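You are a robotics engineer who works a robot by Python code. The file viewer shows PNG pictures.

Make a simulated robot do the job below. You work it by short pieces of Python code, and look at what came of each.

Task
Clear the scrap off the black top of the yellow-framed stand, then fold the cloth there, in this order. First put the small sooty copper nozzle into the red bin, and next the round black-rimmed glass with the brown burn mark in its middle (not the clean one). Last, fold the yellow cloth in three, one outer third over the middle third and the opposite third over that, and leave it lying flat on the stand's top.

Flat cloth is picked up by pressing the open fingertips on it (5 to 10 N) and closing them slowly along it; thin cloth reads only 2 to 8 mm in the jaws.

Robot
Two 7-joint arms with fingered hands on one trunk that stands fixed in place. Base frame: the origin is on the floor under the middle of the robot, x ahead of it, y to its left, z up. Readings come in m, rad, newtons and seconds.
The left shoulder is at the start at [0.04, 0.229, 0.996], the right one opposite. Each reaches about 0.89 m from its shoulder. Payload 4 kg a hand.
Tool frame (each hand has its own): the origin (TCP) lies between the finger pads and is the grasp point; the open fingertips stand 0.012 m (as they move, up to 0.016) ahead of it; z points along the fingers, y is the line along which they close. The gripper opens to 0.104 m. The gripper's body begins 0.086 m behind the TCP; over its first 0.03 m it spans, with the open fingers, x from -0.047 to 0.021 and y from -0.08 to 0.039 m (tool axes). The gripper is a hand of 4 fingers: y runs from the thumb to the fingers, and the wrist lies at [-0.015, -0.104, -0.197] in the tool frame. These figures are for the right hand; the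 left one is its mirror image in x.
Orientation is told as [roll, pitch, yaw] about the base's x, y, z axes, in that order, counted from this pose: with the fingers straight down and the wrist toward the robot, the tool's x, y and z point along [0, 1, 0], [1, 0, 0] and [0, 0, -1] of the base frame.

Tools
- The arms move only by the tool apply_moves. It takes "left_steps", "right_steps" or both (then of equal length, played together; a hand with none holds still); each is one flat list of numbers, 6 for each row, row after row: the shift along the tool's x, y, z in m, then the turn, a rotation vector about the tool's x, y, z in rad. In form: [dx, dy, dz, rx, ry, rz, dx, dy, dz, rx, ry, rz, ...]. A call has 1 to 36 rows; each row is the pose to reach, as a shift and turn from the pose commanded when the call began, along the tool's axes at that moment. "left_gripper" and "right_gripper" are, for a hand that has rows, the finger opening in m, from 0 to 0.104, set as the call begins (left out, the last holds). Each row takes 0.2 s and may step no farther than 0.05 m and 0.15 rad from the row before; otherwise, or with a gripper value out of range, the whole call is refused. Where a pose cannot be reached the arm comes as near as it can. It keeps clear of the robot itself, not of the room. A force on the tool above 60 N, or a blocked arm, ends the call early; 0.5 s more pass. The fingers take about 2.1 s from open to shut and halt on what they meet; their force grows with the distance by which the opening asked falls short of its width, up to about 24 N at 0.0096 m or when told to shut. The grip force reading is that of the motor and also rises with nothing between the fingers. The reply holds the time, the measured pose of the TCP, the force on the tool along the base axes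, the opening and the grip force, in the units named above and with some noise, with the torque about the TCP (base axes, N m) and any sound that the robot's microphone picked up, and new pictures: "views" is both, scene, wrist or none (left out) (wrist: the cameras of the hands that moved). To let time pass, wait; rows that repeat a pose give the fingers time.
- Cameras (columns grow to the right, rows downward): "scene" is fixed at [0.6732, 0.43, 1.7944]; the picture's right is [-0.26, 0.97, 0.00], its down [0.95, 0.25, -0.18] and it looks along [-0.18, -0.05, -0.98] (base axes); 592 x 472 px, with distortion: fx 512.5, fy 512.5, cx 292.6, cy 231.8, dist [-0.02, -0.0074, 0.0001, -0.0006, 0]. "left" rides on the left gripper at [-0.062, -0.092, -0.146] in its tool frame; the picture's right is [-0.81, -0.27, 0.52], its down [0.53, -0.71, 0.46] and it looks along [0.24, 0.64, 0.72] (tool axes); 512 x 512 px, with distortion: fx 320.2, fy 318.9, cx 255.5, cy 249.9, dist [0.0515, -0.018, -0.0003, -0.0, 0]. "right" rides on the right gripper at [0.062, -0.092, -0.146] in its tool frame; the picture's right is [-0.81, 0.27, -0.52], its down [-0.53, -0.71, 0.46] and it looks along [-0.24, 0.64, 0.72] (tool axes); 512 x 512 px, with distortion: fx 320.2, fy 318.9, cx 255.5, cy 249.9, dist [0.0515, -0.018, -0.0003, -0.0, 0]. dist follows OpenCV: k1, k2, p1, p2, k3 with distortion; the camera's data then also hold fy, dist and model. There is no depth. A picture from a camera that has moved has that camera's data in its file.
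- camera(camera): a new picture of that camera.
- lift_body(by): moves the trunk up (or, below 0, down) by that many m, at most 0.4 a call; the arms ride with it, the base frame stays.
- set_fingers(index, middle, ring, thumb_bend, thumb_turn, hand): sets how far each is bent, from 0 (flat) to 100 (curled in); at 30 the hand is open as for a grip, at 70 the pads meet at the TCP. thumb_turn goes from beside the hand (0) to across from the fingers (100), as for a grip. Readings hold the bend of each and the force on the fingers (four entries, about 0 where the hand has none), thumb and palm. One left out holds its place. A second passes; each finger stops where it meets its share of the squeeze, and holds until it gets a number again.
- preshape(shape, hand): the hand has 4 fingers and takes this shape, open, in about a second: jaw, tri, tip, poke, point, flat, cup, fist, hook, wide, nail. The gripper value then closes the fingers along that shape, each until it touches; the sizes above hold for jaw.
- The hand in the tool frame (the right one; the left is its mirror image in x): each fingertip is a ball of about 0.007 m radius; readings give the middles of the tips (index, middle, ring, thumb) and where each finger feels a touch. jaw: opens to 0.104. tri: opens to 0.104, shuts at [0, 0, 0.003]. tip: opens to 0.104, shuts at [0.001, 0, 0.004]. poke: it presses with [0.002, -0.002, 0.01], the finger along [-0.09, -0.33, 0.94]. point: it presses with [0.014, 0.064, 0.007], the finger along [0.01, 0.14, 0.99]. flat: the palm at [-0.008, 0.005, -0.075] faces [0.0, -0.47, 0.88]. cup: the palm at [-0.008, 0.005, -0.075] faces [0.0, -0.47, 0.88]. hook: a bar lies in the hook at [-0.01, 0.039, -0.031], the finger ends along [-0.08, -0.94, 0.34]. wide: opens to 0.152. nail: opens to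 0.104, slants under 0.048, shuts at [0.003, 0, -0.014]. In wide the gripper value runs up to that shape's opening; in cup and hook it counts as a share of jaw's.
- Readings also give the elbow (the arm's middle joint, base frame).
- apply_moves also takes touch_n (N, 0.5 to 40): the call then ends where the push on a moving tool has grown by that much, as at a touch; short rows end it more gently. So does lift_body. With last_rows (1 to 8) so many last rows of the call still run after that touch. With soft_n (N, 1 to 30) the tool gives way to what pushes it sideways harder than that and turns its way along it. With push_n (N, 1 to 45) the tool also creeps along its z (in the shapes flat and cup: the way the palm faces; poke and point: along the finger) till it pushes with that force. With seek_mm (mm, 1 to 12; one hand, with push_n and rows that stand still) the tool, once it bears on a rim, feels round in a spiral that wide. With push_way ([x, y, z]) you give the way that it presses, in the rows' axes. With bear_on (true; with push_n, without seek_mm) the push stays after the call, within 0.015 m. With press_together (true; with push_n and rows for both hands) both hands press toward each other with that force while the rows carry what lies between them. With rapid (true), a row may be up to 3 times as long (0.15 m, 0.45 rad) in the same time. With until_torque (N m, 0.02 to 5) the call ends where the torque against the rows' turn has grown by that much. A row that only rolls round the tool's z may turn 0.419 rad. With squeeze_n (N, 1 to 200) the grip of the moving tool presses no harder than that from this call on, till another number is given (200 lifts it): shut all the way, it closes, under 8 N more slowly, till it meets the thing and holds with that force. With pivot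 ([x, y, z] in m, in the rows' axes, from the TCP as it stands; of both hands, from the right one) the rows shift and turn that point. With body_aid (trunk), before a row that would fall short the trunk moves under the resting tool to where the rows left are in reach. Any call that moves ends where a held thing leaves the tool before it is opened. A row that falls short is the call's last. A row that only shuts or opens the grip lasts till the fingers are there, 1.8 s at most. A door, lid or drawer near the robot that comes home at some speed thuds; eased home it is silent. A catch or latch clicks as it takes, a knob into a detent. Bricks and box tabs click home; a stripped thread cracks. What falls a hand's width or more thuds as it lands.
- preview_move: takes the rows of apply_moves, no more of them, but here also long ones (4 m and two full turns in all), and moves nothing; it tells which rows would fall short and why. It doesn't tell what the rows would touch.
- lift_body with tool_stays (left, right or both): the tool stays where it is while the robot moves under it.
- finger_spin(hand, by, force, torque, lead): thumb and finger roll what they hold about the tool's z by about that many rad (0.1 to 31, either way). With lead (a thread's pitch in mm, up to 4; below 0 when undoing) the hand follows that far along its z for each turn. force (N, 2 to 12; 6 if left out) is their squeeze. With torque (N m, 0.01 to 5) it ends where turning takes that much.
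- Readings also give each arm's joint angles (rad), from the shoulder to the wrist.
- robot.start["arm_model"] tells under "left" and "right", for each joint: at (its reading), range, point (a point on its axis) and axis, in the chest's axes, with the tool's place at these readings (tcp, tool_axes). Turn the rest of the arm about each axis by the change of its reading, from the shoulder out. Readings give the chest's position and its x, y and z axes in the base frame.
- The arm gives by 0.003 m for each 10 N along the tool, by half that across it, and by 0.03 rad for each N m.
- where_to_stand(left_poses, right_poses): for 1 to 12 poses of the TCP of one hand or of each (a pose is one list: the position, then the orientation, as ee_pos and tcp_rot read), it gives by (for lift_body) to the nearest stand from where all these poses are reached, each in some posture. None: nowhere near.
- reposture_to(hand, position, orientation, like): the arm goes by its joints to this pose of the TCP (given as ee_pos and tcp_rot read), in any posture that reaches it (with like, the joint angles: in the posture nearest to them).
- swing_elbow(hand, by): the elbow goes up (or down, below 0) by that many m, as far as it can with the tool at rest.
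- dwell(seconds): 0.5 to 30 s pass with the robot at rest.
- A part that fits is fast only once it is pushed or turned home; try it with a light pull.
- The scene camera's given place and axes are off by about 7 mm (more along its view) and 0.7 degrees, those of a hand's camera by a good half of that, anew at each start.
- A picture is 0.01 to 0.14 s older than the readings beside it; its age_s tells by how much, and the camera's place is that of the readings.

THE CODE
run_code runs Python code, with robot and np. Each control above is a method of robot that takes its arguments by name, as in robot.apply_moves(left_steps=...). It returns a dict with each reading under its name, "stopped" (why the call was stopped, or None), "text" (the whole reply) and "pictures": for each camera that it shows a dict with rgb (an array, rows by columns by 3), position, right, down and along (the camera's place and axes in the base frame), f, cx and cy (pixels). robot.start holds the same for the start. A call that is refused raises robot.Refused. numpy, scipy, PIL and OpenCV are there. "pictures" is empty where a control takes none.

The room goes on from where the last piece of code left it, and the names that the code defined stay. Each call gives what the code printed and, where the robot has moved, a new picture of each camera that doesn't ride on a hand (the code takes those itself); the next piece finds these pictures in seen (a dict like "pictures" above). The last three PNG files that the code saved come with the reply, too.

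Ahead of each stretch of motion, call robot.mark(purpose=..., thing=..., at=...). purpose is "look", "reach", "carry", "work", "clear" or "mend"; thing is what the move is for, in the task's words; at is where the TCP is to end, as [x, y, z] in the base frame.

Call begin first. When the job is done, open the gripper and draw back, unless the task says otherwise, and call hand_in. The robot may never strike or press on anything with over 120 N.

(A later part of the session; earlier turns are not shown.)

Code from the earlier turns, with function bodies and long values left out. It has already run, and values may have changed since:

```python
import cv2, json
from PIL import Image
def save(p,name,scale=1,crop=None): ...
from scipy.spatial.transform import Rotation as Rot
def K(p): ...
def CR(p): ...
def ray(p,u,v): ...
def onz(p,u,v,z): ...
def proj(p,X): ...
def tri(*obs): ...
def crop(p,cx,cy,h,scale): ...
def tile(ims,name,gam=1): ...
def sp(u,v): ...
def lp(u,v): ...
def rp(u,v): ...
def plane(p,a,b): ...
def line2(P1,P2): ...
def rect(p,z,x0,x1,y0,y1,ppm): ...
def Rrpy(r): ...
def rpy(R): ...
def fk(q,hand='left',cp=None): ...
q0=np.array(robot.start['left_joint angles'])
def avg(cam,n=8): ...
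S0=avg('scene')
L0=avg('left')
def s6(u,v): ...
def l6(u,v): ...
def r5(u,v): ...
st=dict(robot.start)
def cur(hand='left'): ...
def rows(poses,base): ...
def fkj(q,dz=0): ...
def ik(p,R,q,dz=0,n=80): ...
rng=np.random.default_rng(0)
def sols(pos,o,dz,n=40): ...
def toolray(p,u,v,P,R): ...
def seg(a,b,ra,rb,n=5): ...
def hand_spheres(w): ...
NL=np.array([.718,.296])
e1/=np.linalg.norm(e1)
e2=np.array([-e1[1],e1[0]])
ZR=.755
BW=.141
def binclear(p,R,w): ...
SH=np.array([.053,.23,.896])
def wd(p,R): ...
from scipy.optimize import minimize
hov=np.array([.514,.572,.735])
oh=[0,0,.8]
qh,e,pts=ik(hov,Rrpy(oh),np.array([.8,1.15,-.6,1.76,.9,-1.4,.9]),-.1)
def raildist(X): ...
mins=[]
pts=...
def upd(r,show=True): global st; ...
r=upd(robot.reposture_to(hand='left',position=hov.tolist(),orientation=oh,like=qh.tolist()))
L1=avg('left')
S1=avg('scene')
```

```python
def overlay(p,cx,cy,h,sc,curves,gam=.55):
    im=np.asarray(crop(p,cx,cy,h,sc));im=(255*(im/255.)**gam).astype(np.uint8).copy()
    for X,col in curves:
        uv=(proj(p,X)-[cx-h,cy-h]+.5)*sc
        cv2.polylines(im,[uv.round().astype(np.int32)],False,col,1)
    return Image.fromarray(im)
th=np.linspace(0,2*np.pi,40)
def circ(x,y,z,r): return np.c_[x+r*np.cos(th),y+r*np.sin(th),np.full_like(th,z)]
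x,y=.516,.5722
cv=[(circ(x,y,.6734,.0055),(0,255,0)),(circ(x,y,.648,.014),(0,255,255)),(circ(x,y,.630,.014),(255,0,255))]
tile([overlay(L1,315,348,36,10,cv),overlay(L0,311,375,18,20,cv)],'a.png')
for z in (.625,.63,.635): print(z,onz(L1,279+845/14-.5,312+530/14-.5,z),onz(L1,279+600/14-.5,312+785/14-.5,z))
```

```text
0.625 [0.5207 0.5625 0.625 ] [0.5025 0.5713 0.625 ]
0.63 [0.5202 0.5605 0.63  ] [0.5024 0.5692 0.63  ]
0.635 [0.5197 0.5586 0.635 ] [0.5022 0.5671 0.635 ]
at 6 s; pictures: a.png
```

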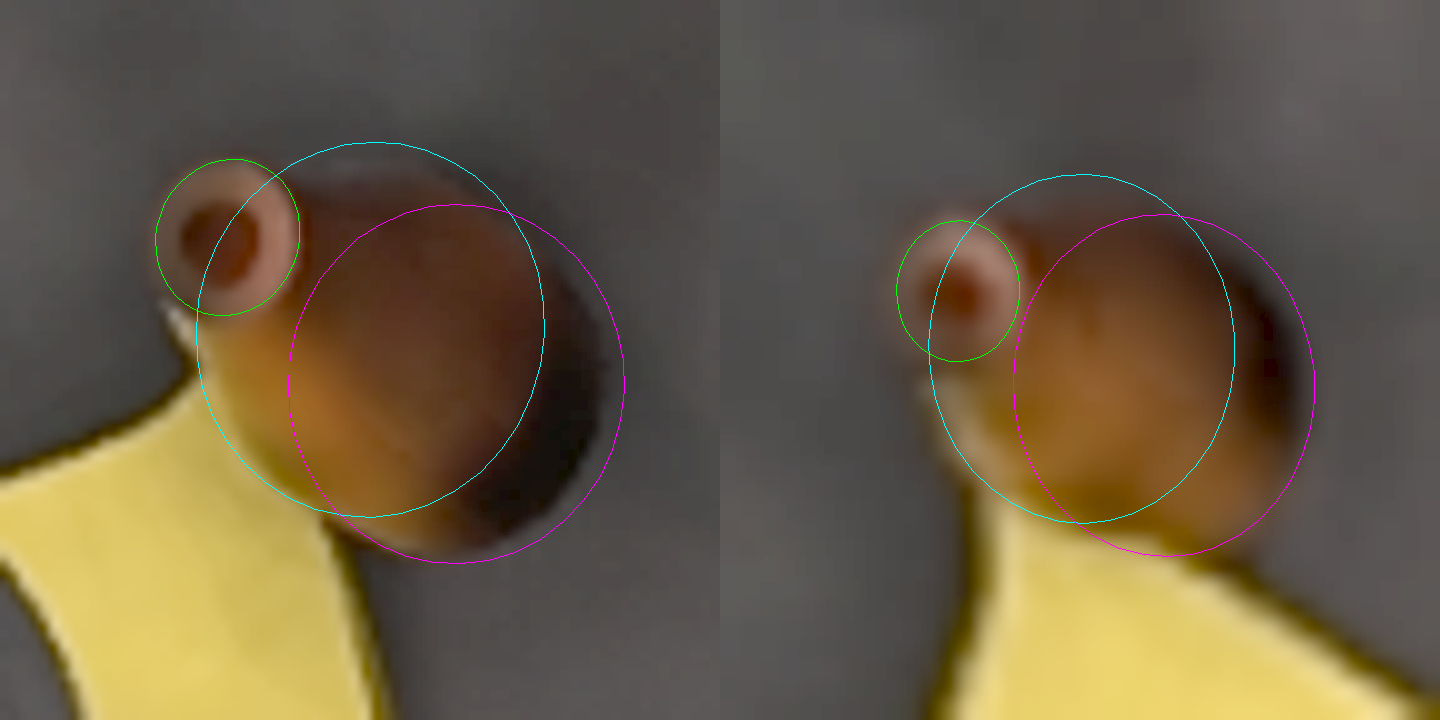

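```python
from scipy.interpolate import CubicSpline,PchipInterpolator
cmd=(hov.copy(),Rrpy(oh))
def path(wps,v=.03,w=.11,start=None,nmin=2,ease=True):
    P0,R0_=start or cmd
    X=[np.r_[P0,rpy(R0_)]]+[np.r_[p,o] for p,o in wps];X=np.array(X,float)
    X[:,3:]=np.unwrap(X[:,3:],axis=0)
    d=np.maximum(np.linalg.norm(np.diff(X[:,:3],axis=0),axis=1)/v,np.linalg.norm(np.diff(X[:,3:],axis=0),axis=1)/w)+1e-6
    s=np.r_[0,np.cumsum(d)];f=PchipInterpolator(s,X) if len(X)>2 else (lambda t:X[0]+np.outer(t/s[-1],X[1]-X[0]))
    n=max(nmin,int(np.ceil(s[-1]+(1.5 if ease else 0))))
    while True:
        vel=np.ones(n)
        if ease and n>=4: vel[0]=.55;vel[-1]=.35;vel[-2]=.75
        t=np.cumsum(vel)/vel.sum()*s[-1];Y=f(t);Z=np.vstack([X[0],Y])
        Rs=[Rrpy(z[3:]) for z in Z]
        if np.linalg.norm(np.diff(Z[:,:3],axis=0),axis=1).max()<.049 and max(Rot.from_matrix(a.T@b).magnitude() for a,b in zip(Rs,Rs[1:]))<.147:break
        n+=1
    return [(y[:3],Rrpy(y[3:])) for y in Y]
def run(poses,grip=None,sync=False,**kw):
    global cmd
    if grip is not None: kw['left_gripper']=grip
    r=robot.apply_moves(left_steps=rows(poses,cmd),**kw);upd(r)
    cmd=cur() if (r['stopped'] or sync) else (np.array(poses[-1][0]),poses[-1][1])
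    extra=[k for k in r if k not in robot.start and k not in('text','pictures')]
    for k in extra: print('  ',k,r[k])
    return r
def hold(n=1): return [cmd]*n
def prev(poses): print(robot.preview_move(left_steps=rows(poses,cmd))['text'].split('left fingertips')[0])
g=np.array([.5165,.571,.650]);og=[0,0,.68]
robot.mark(purpose='reach',thing='small sooty copper nozzle',at=g.tolist())
run(path([(g+[0,0,.04],og),(g,og)],v=.018),grip=.052)
L2=avg('left',3);save(L2,'a.png',2)
print(st['left_fingertips'])
```

```text
t 7.4 stop None pos [0.5163, 0.5696, 0.65] [0.003, 0.001, 0.68] F [-0.2, 0.8, 0.0] w 0.0519 gf 0.1 [0.1, 0.0, 0.0, 0.1, 0.0, 0.1] q [0.543, 1.395, -0.524, 1.735, 0.885, -1.236, 1.012]
   left joints allow a turn about the tool's z of [2.094, -2.269]
[[-0.0087, 0.0327, 0.0042], [0.0096, 0.033, 0.0042], [0.0253, -0.0071, -0.0548], [-0.0005, -0.0339, 0.0032]]
at 7 s; pictures: scene, a.png
```

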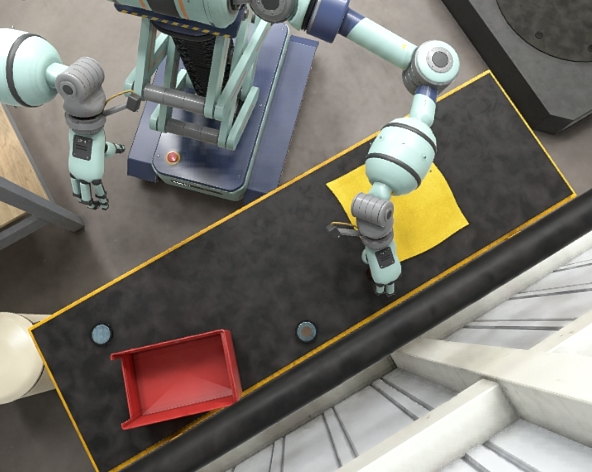

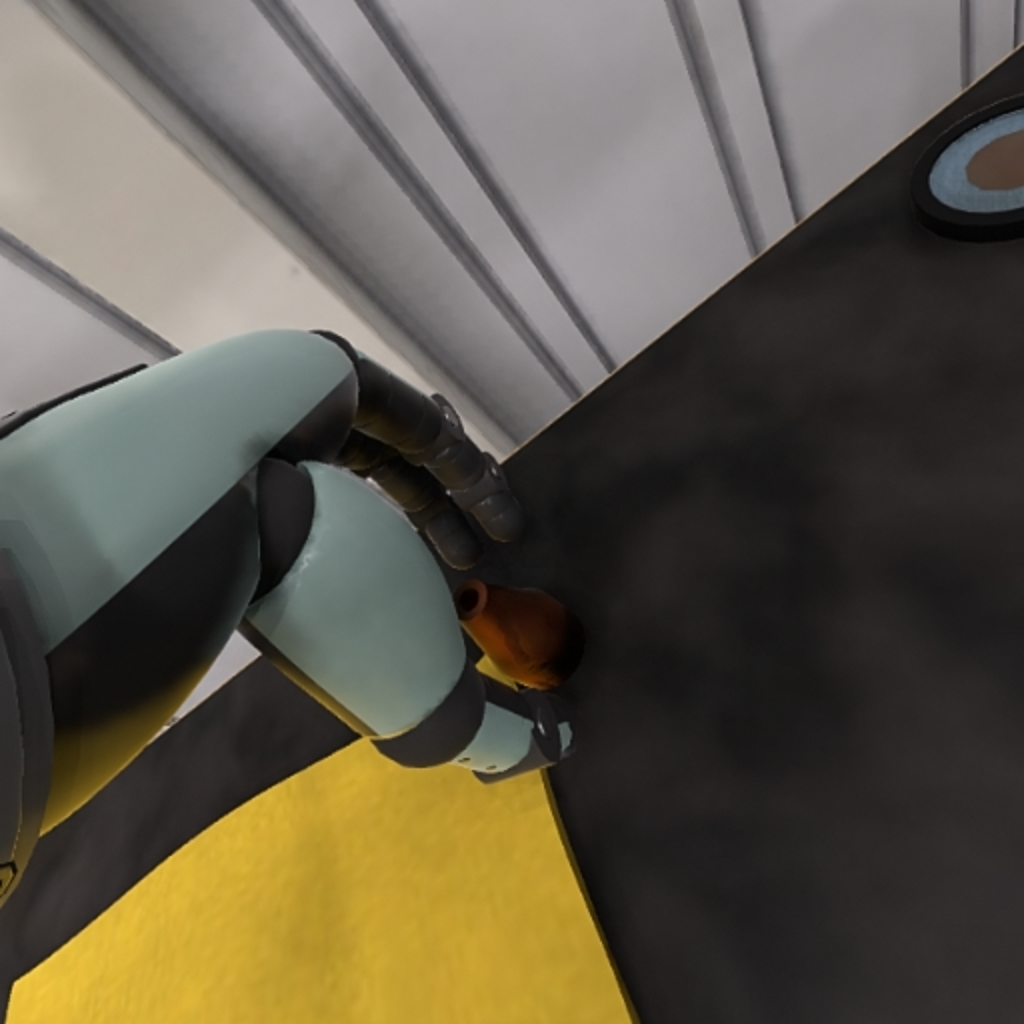

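```python
print('tip',tri((L1,603/2-.25,671/2-.25),(L2,470/2-.25,599/2-.25)))
run(hold(1),grip=0,squeeze_n=9)
print(st['left_fingertips'])
L3=avg('left',3);tile([crop(L3,250,310,80,6)],'a.png',.6)
```

```text
tip (array([0.517 , 0.5794, 0.6598]), array([0.0004, 0.0004]))
t 9.5 stop None pos [0.5164, 0.5691, 0.6502] [0.004, 0.002, 0.679] F [-0.8, -1.5, -0.1] w 0.0126 gf 4.6 [1.5, 1.3, 0.1, 0.0, 3.2, 0.0] q [0.545, 1.393, -0.524, 1.735, 0.885, -1.237, 1.012]
   left_mean force [0.08, -0.15, -0.11]
   left_touch [[-0.0045, 0.0065, 0.0057], [0.0078, 0.0083, 0.0059], None, [0.0008, -0.0097, 0.0058]]
   right_mean force [-0.15, 0.18, -0.09]
   left joints allow a turn about the tool's z of [2.094, -2.269]
[[-0.0089, 0.0093, 0.0039], [0.0097, 0.0148, 0.0026], [0.0252, -0.0069, -0.0561], [0.0002, -0.0147, 0.0032]]
at 10 s; pictures: scene, a.png
```

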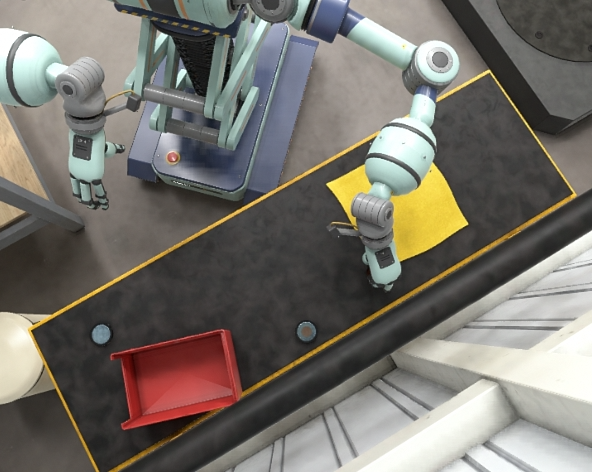

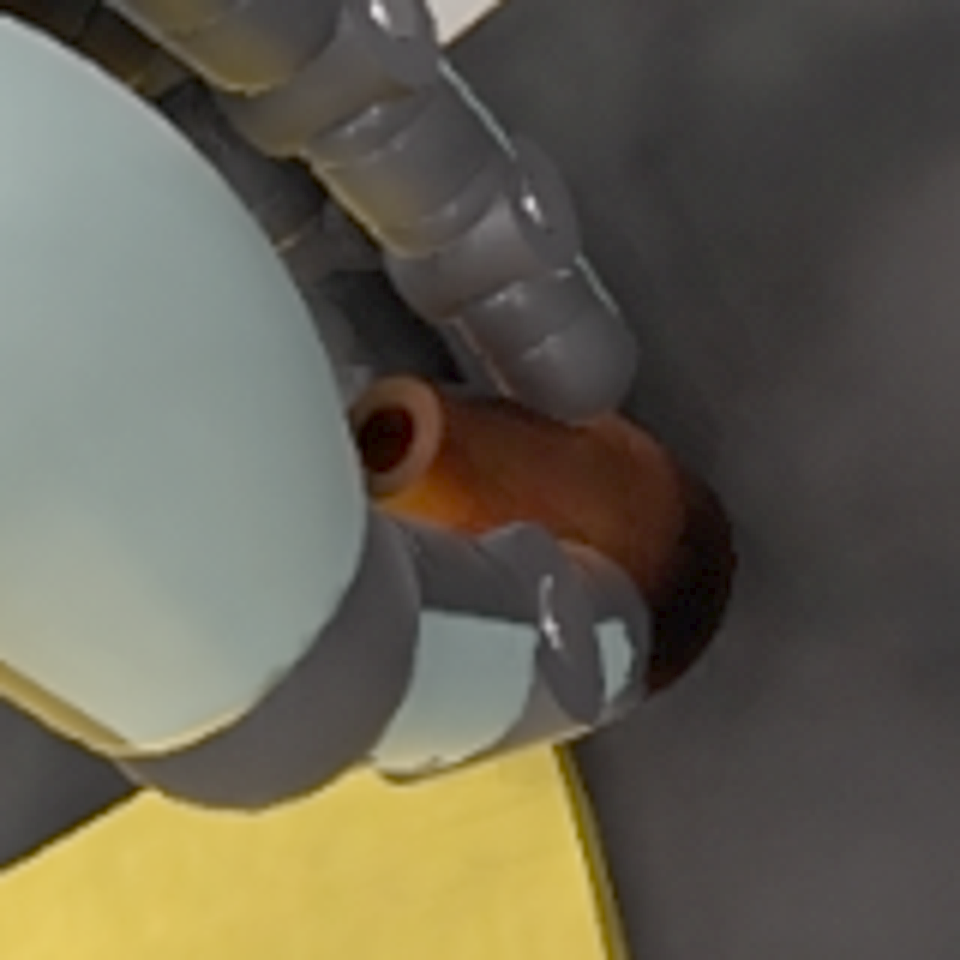

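```python
robot.mark(purpose='carry',thing='small sooty copper nozzle',at=[.80,.26,.675])
run(path([(g+[0.002,-0.002,.05],og)],v=.012))
L4=avg('left',3);save(L4,'a.png',2)
```

```text
t 11.2 stop None pos [0.5194, 0.569, 0.6997] [0.004, 0.002, 0.679] F [-0.2, 0.0, -0.5] w 0.0103 gf 8.8 [4.0, 5.0, 0.1, 0.0, 7.9, 0.0] q [0.644, 1.382, -0.483, 1.738, 0.925, -1.361, 0.942]
   left_touch [[-0.0045, 0.0047, 0.0048], [0.0084, 0.0104, 0.0042], None, [0.0006, -0.009, 0.005]]
   left joints allow a turn about the tool's z of [2.094, -2.269]
at 11 s; pictures: scene, a.png
```

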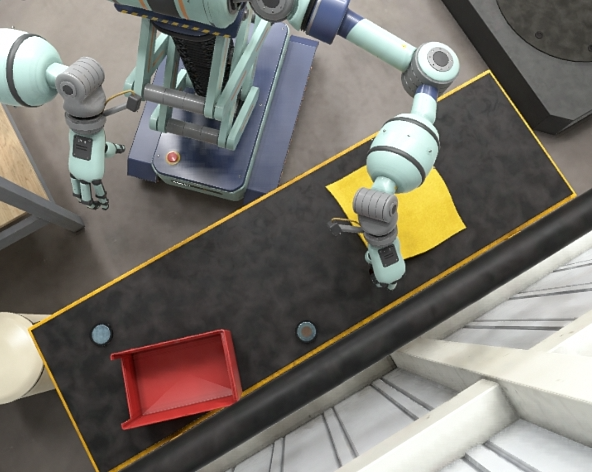

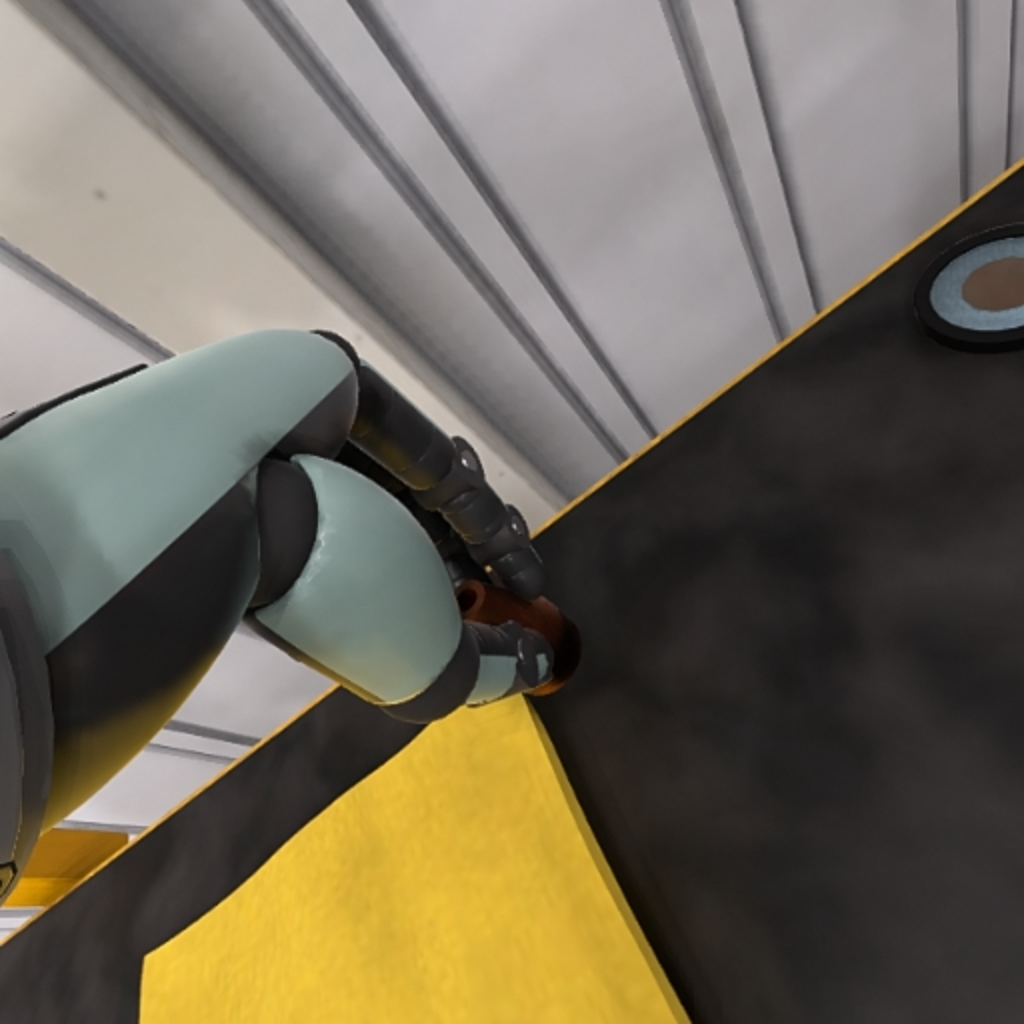

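```python
L4=avg('left',8);S4=avg('scene',8)
tile([crop(L4,255,320,70,7)],'a.png',.5)
tile([crop(S1,390,240,90,4),crop(S4,390,240,90,4)],'b.png',.8)
R4=avg('right',3);save(R4,'c.png',1.5)
print(st['left_fingertips'],st['left_bend'])
```

```text
[[-0.0089, 0.0093, 0.0039], [0.0089, 0.0138, 0.004], [0.0255, -0.0039, -0.0654], [0.0005, -0.0148, 0.0035]] [68.0, 65.0, 100.0, 65.0, 100.0]
at 11 s; pictures: a.png, b.png, c.png
```

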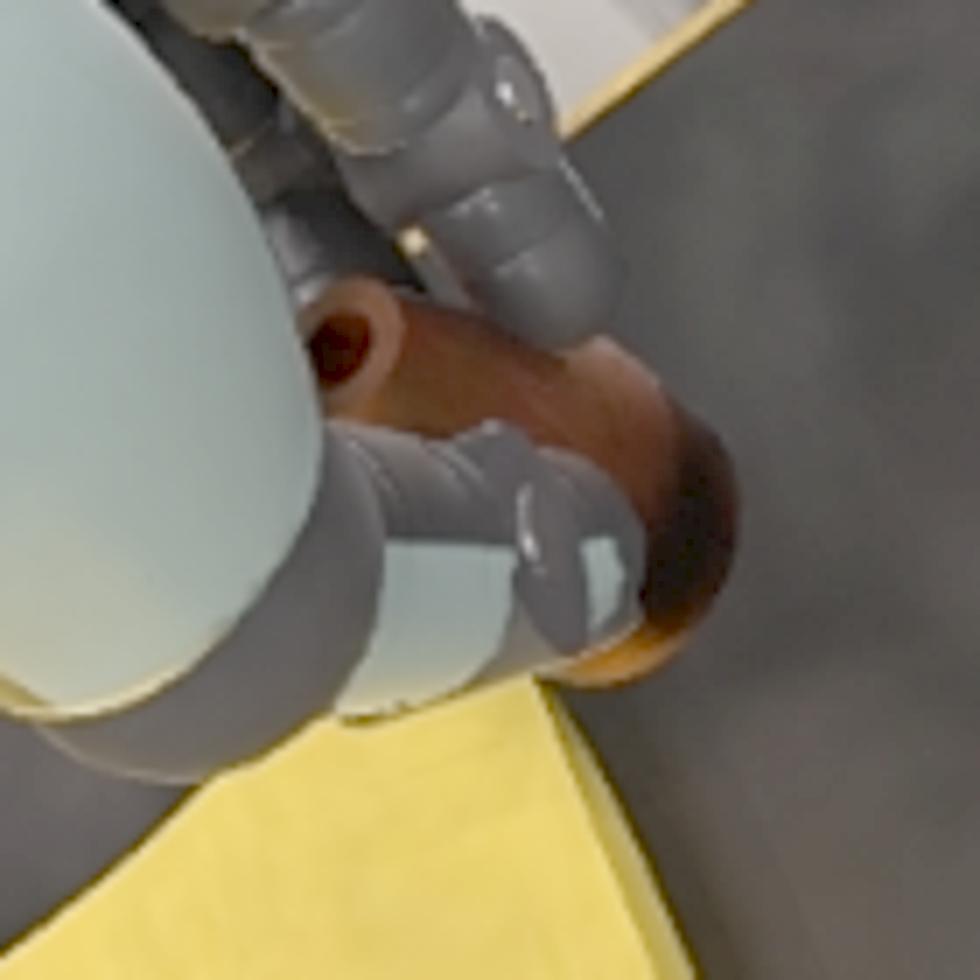

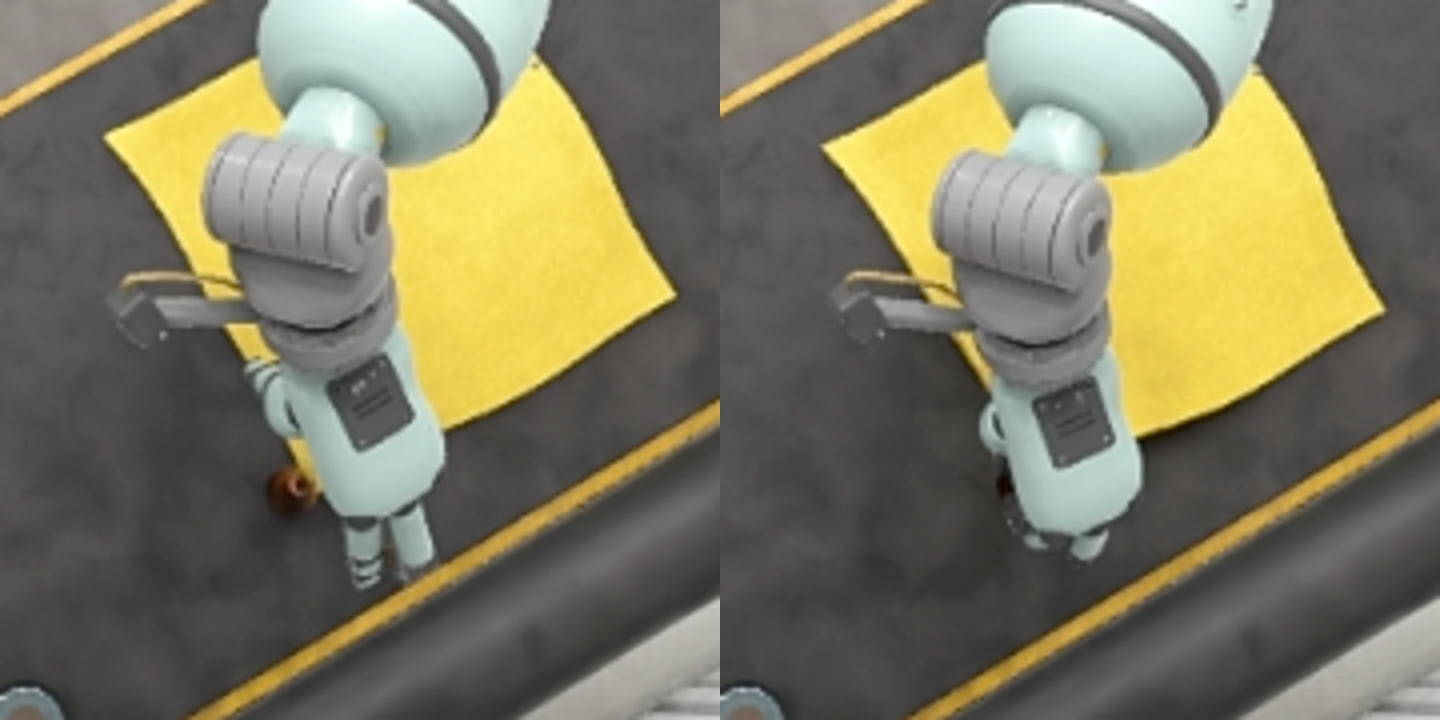

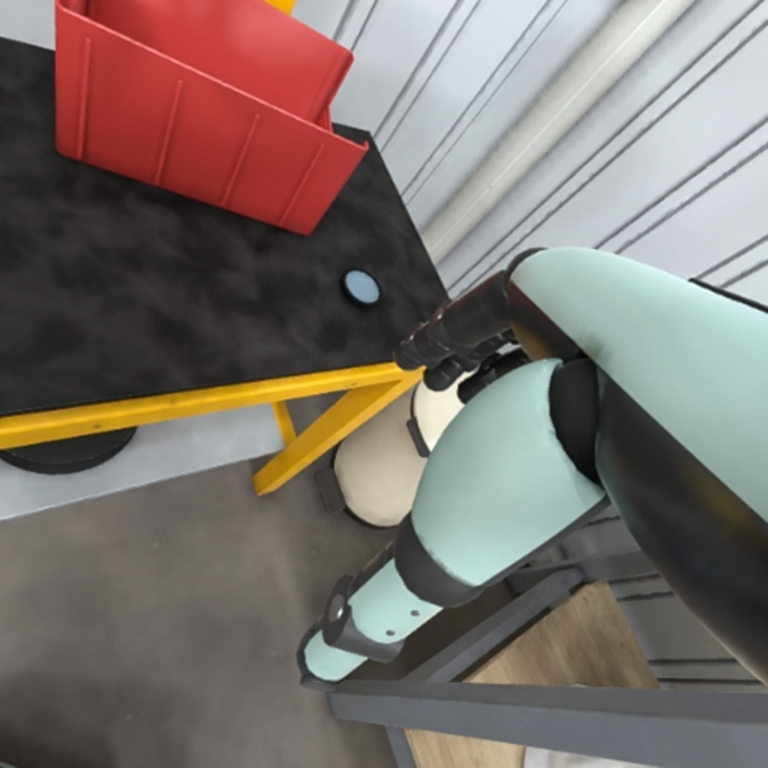

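```python
g2=np.array([.528,.568,.6508])
robot.mark(purpose='mend',thing='cloth corner caught with the nozzle',at=g2.tolist())
run(path([(g2,og)],v=.014))
r=upd(robot.set_fingers(middle=50,hand='left'));print(st['left_fingertips'],r.get('left_touch'))
L5=avg('left',4);S5=avg('scene',4)
tile([crop(L5,255,320,70,7)],'a.png',.5)
tile([crop(S5,390,240,90,5)],'b.png',.8)
```

```text
t 12.8 stop None pos [0.5277, 0.5677, 0.6502] [0.003, 0.0, 0.681] F [-0.4, 0.5, -1.1] w 0.0105 gf 9.0 [3.7, 5.2, 0.1, 0.0, 7.6, 0.0] q [0.581, 1.34, -0.529, 1.702, 0.855, -1.265, 0.988]
   left_touch [[-0.0052, 0.0052, 0.0047], [0.0083, 0.0096, 0.0053], None, [0.0013, -0.009, 0.0041]]
   left joints allow a turn about the tool's z of [2.094, -2.269]
t 14.1 stop None pos [0.5278, 0.5676, 0.6509] [0.003, 0.0, 0.68] F [-0.6, -1.5, 1.9] w 0.0042 gf 3.5 [2.9, 0.0, 0.0, 0.0, 4.0, 0.0] q [0.581, 1.34, -0.529, 1.703, 0.855, -1.267, 0.988]
[[-0.009, 0.0068, 0.0039], [0.0083, 0.0278, 0.003], [0.0255, -0.0039, -0.0654], [0.0009, -0.0093, 0.0021]] [[-0.0037, 0.0059, 0.0054], None, None, [0.0017, -0.0044, 0.0036]]
at 14 s; pictures: scene, a.png, b.png
```

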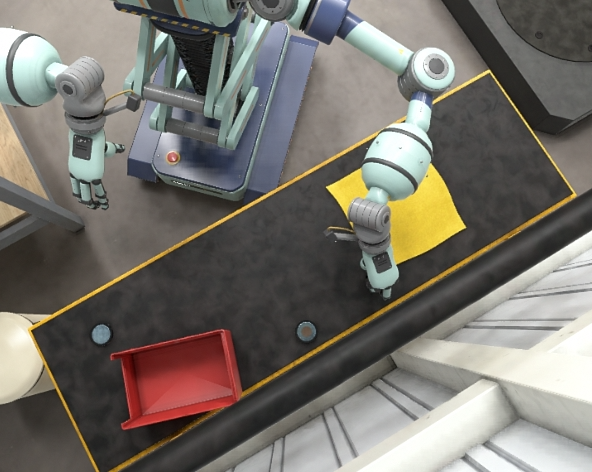

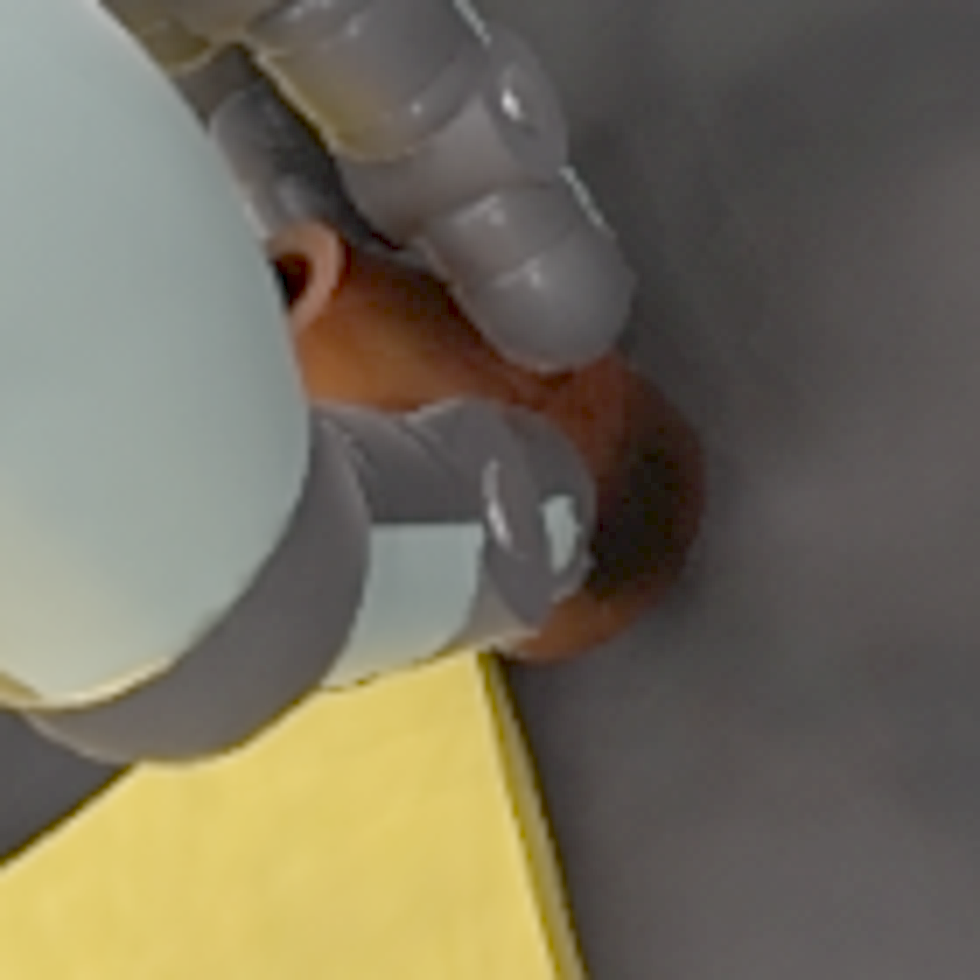

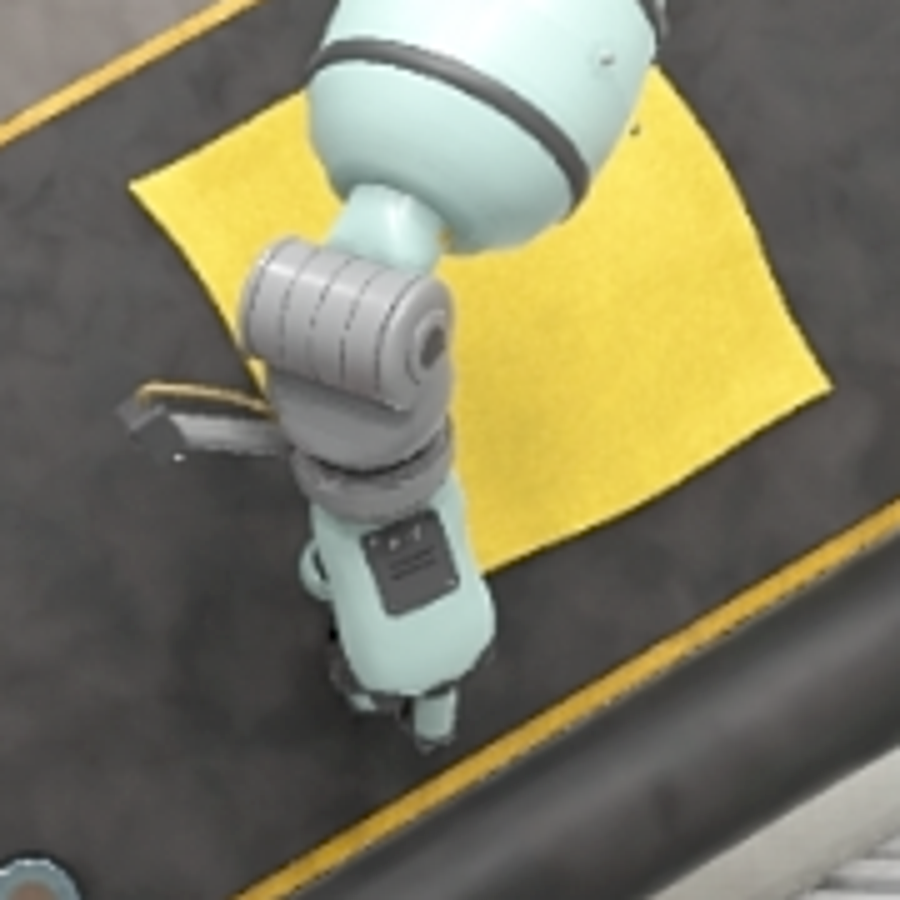

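```python
r=upd(robot.preshape(shape='tip',hand='left'));print(st['left_fingertips'])
L6=avg('left',6);S6=avg('scene',4)
tile([crop(L6,255,320,70,7)],'a.png',.5)
tile([crop(S6,380,270,40,10)],'b.png',.6)
```

```text
t 15.0 stop None pos [0.5275, 0.5683, 0.6508] [0.003, 0.0, 0.681] F [-0.8, 0.7, -0.4] w 0.0948 gf 0.0 [0.0, 0.1, 0.0, 0.1, 0.0, 0.0] q [0.579, 1.34, -0.531, 1.702, 0.855, -1.265, 0.988]
[[-0.0018, 0.0541, 0.0043], [0.009, -0.0033, -0.0454], [0.0256, -0.006, -0.0553], [0.0005, -0.056, 0.0027]]
at 15 s; pictures: scene, a.png, b.png
```

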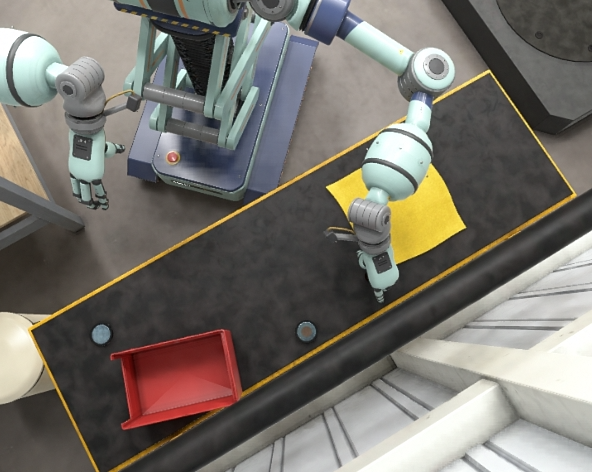

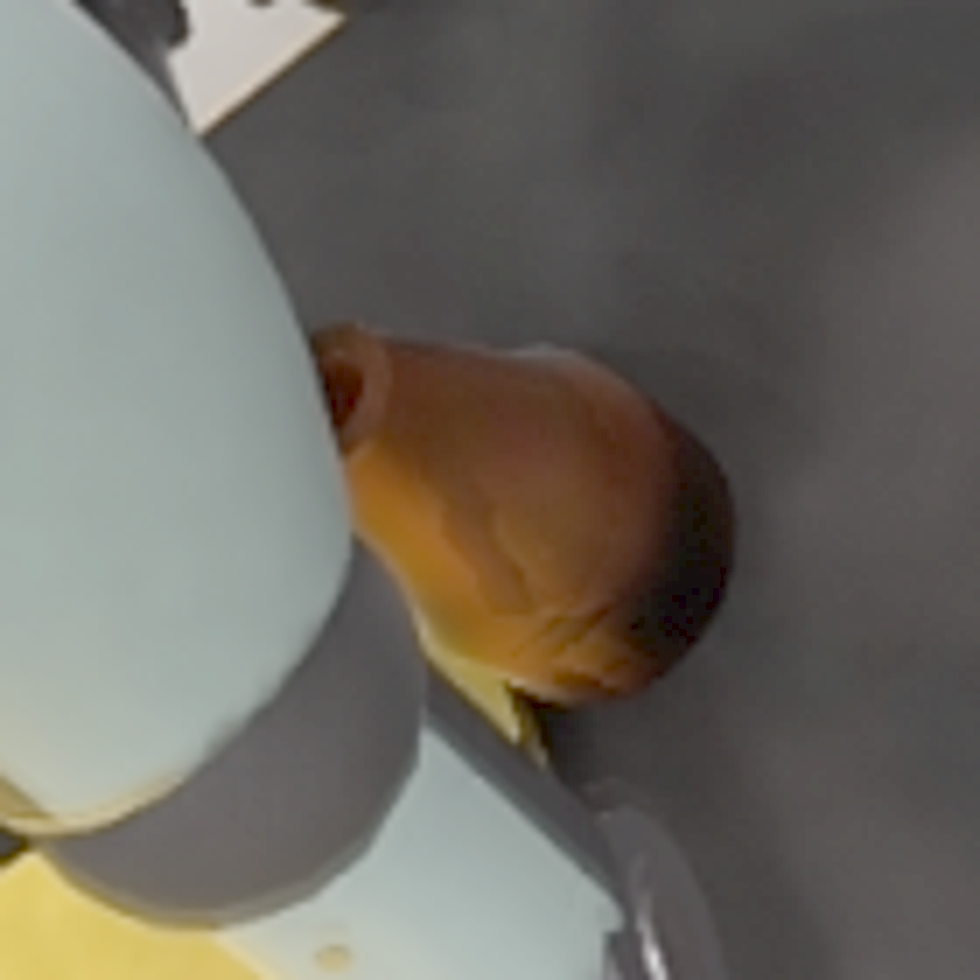

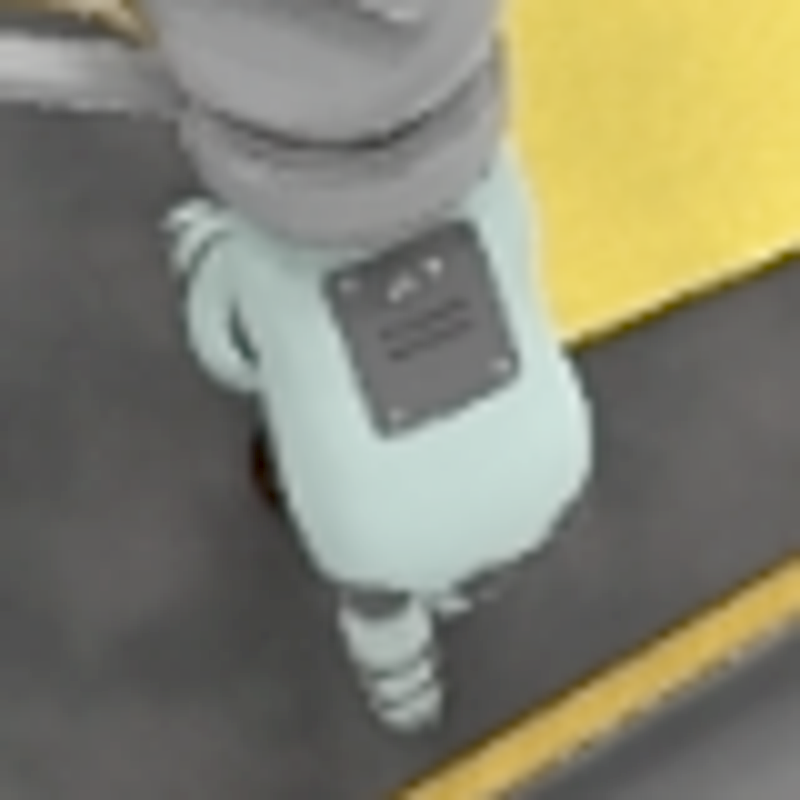

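```python
R=Rrpy(og);g3=cmd[0]+R@[.0042,-.001,.002]
robot.mark(purpose='mend',thing='small sooty copper nozzle (new grip)',at=g3.tolist())
run([(g3,R)]*2,grip=0,squeeze_n=10)
n=0
while st['left_finger_force']<6 and n<2:
    run(hold(1),grip=0);n+=1
print(st['left_fingertips'])
L7=avg('left',3);tile([crop(L7,255,320,70,7)],'a.png',.5)
```

```text
t 16.0 stop None pos [0.5251, 0.5703, 0.6494] [0.003, 0.0, 0.678] F [0.4, 0.5, 0.1] w 0.0727 gf 0.1 [0.1, 0.1, 0.0, 0.0, 0.1, 0.0] q [0.564, 1.356, -0.529, 1.705, 0.864, -1.246, 0.993]
   left joints allow a turn about the tool's z of [2.094, -2.269]
t 16.8 stop None pos [0.5252, 0.5702, 0.6495] [0.003, 0.0, 0.678] F [0.2, -0.3, 0.3] w 0.0527 gf 0.0 [0.1, 0.1, 0.1, 0.0, 0.0, 0.0] q [0.564, 1.356, -0.529, 1.705, 0.862, -1.248, 0.993]
   left_mean force [0.08, -0.12, -0.11]
   right_mean force [0.15, -0.04, 0.2]
   left joints allow a turn about the tool's z of [2.094, -2.269]
t 17.6 stop None pos [0.5252, 0.5702, 0.6494] [0.003, 0.0, 0.678] F [0.6, -0.9, 0.2] w 0.0328 gf 0.1 [0.1, 0.0, 0.1, 0.1, 0.1, 0.0] q [0.564, 1.356, -0.529, 1.705, 0.862, -1.248, 0.993]
   left_mean force [-0.06, -0.07, 0.31]
   right_mean force [0.05, -0.19, -0.06]
   left joints allow a turn about the tool's z of [2.094, -2.269]
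[[-0.0011, 0.0212, 0.0033], [0.0085, -0.0041, -0.0465], [0.0249, -0.0067, -0.055], [0.0, -0.0265, 0.0031]]
at 18 s; pictures: scene, a.png
```

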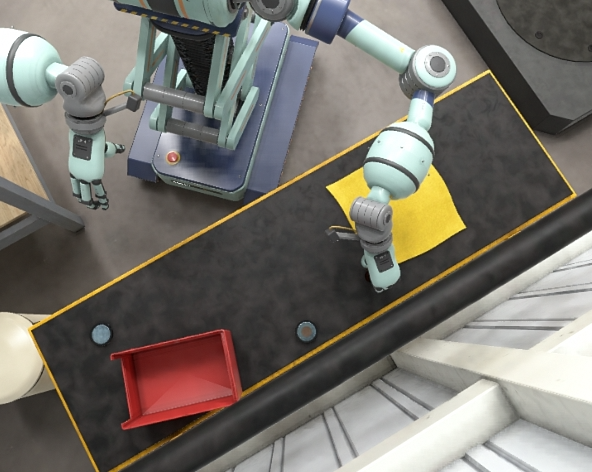

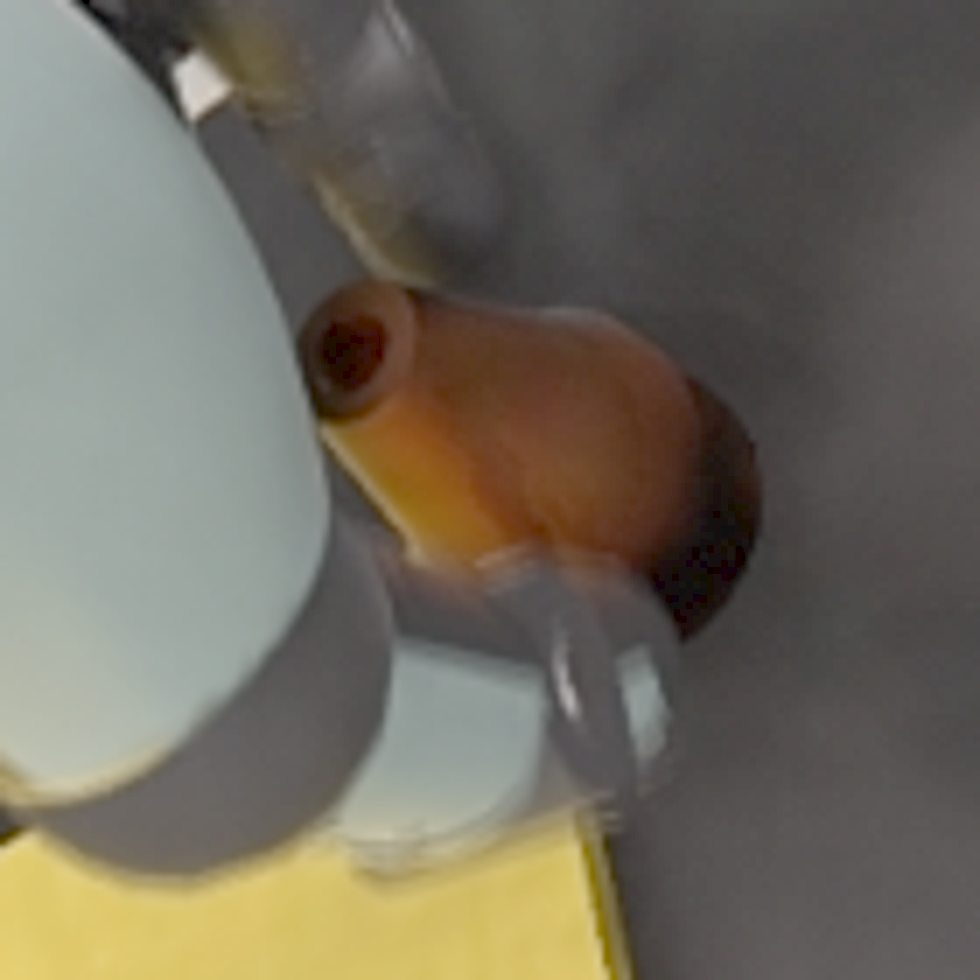

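```python
r=run(hold(3))
print(st['left_fingertips'])
if st['left_finger_force']>4 and st['left_gripper_width']>.008:
    robot.mark(purpose='carry',thing='small sooty copper nozzle',at=[.80,.26,.675])
    run(path([(g3+[.008,-.008,.012],og),(g3+[.03,-.04,.055],[0,0,.6])],v=.014))
L7=avg('left',3);save(L7,'a.png',2)
```

```text
t 19.2 stop None pos [0.5253, 0.5701, 0.6499] [0.003, 0.0, 0.678] F [0.9, 0.6, 1.9] w 0.0141 gf 10.4 [9.2, 0.0, 0.0, 0.0, 8.8, 0.1] q [0.564, 1.356, -0.529, 1.705, 0.862, -1.248, 0.993]
   left_mean force [0.74, -0.14, 0.64]
   left_touch [[0.0013, 0.0079, 0.0047], None, None, [0.0007, -0.0139, 0.004]]
   right_mean force [-0.16, -0.01, 0.11]
   left joints allow a turn about the tool's z of [2.094, -2.269]
[[-0.0005, 0.0119, 0.0047], [0.0087, -0.0046, -0.0533], [0.0247, -0.0066, -0.0622], [0.0004, -0.0181, 0.0027]]
t 21.0 stop None pos [0.5552, 0.5291, 0.7035] [-0.002, 0.005, 0.599] F [-0.1, 0.7, -0.2] w 0.014 gf 9.5 [8.1, 0.0, 0.0, 0.0, 8.5, 0.1] q [0.766, 1.223, -0.518, 1.702, 0.852, -1.442, 0.866]
   left_touch [[0.0008, 0.0072, 0.0052], None, None, [0.0004, -0.0132, 0.0044]]
   left joints allow a turn about the tool's z of [2.094, -2.094]
at 21 s; pictures: scene, a.png
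```

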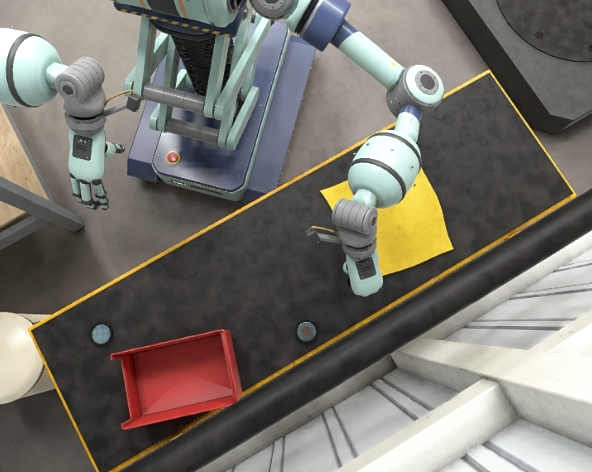

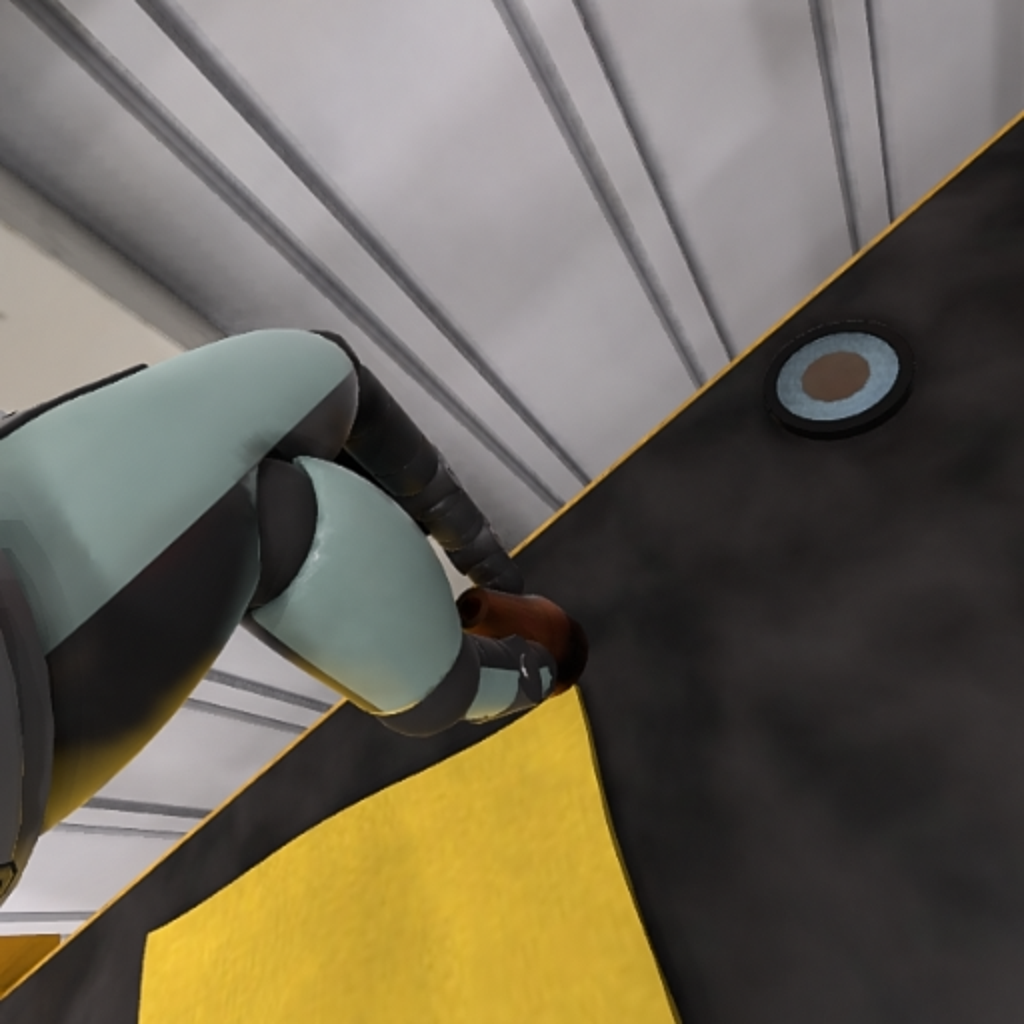

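```python
L7=avg('left',8);S7=avg('scene',8)
tile([crop(L7,270,335,50,10)],'a.png',.5)
tile([crop(S7,385,230,85,6)],'b.png',.8)
for z in (.62,.625,.63,.66):
    print(z,onz(L7,578/2,686/2,z),onz(L7,148/2,934/2,z),onz(S7,454,249,z),onz(S7,320,191,z))
print(tri((L7,148/2-.25,934/2-.25),(S7,454,249)))
print('glass',tri((L7,836/2-.25,376/2-.25),(L0,309+237/12-.5,252+236/12-.5)),tri((L7,836/2-.25,376/2-.25),(S0,286+247/12-.5,311+245/12-.5)))
```

```text
0.62 [0.5539 0.5495 0.62  ] [0.4145 0.749  0.62  ] [0.4058 0.7462 0.62  ] [0.3521 0.4109 0.62  ]
0.625 [0.553  0.5468 0.625 ] [0.4166 0.742  0.625 ] [0.4069 0.7449 0.625 ] [0.3535 0.411  0.625 ]
0.63 [0.5522 0.5442 0.63  ] [0.4188 0.7349 0.63  ] [0.4081 0.7435 0.63  ] [0.3549 0.4111 0.63  ]
0.66 [0.5469 0.5282 0.66  ] [0.4318 0.6929 0.66  ] [0.4149 0.7355 0.66  ] [0.3631 0.4116 0.66  ]
(array([0.411 , 0.7461, 0.6226]), array([0.0045, 0.0045]))
glass (array([0.6948, 0.4643, 0.6109]), array([0.0004, 0.0004])) (array([0.6751, 0.4611, 0.6366]), array([0.0004, 0.0004]))
at 21 s; pictures: a.png, b.png
```

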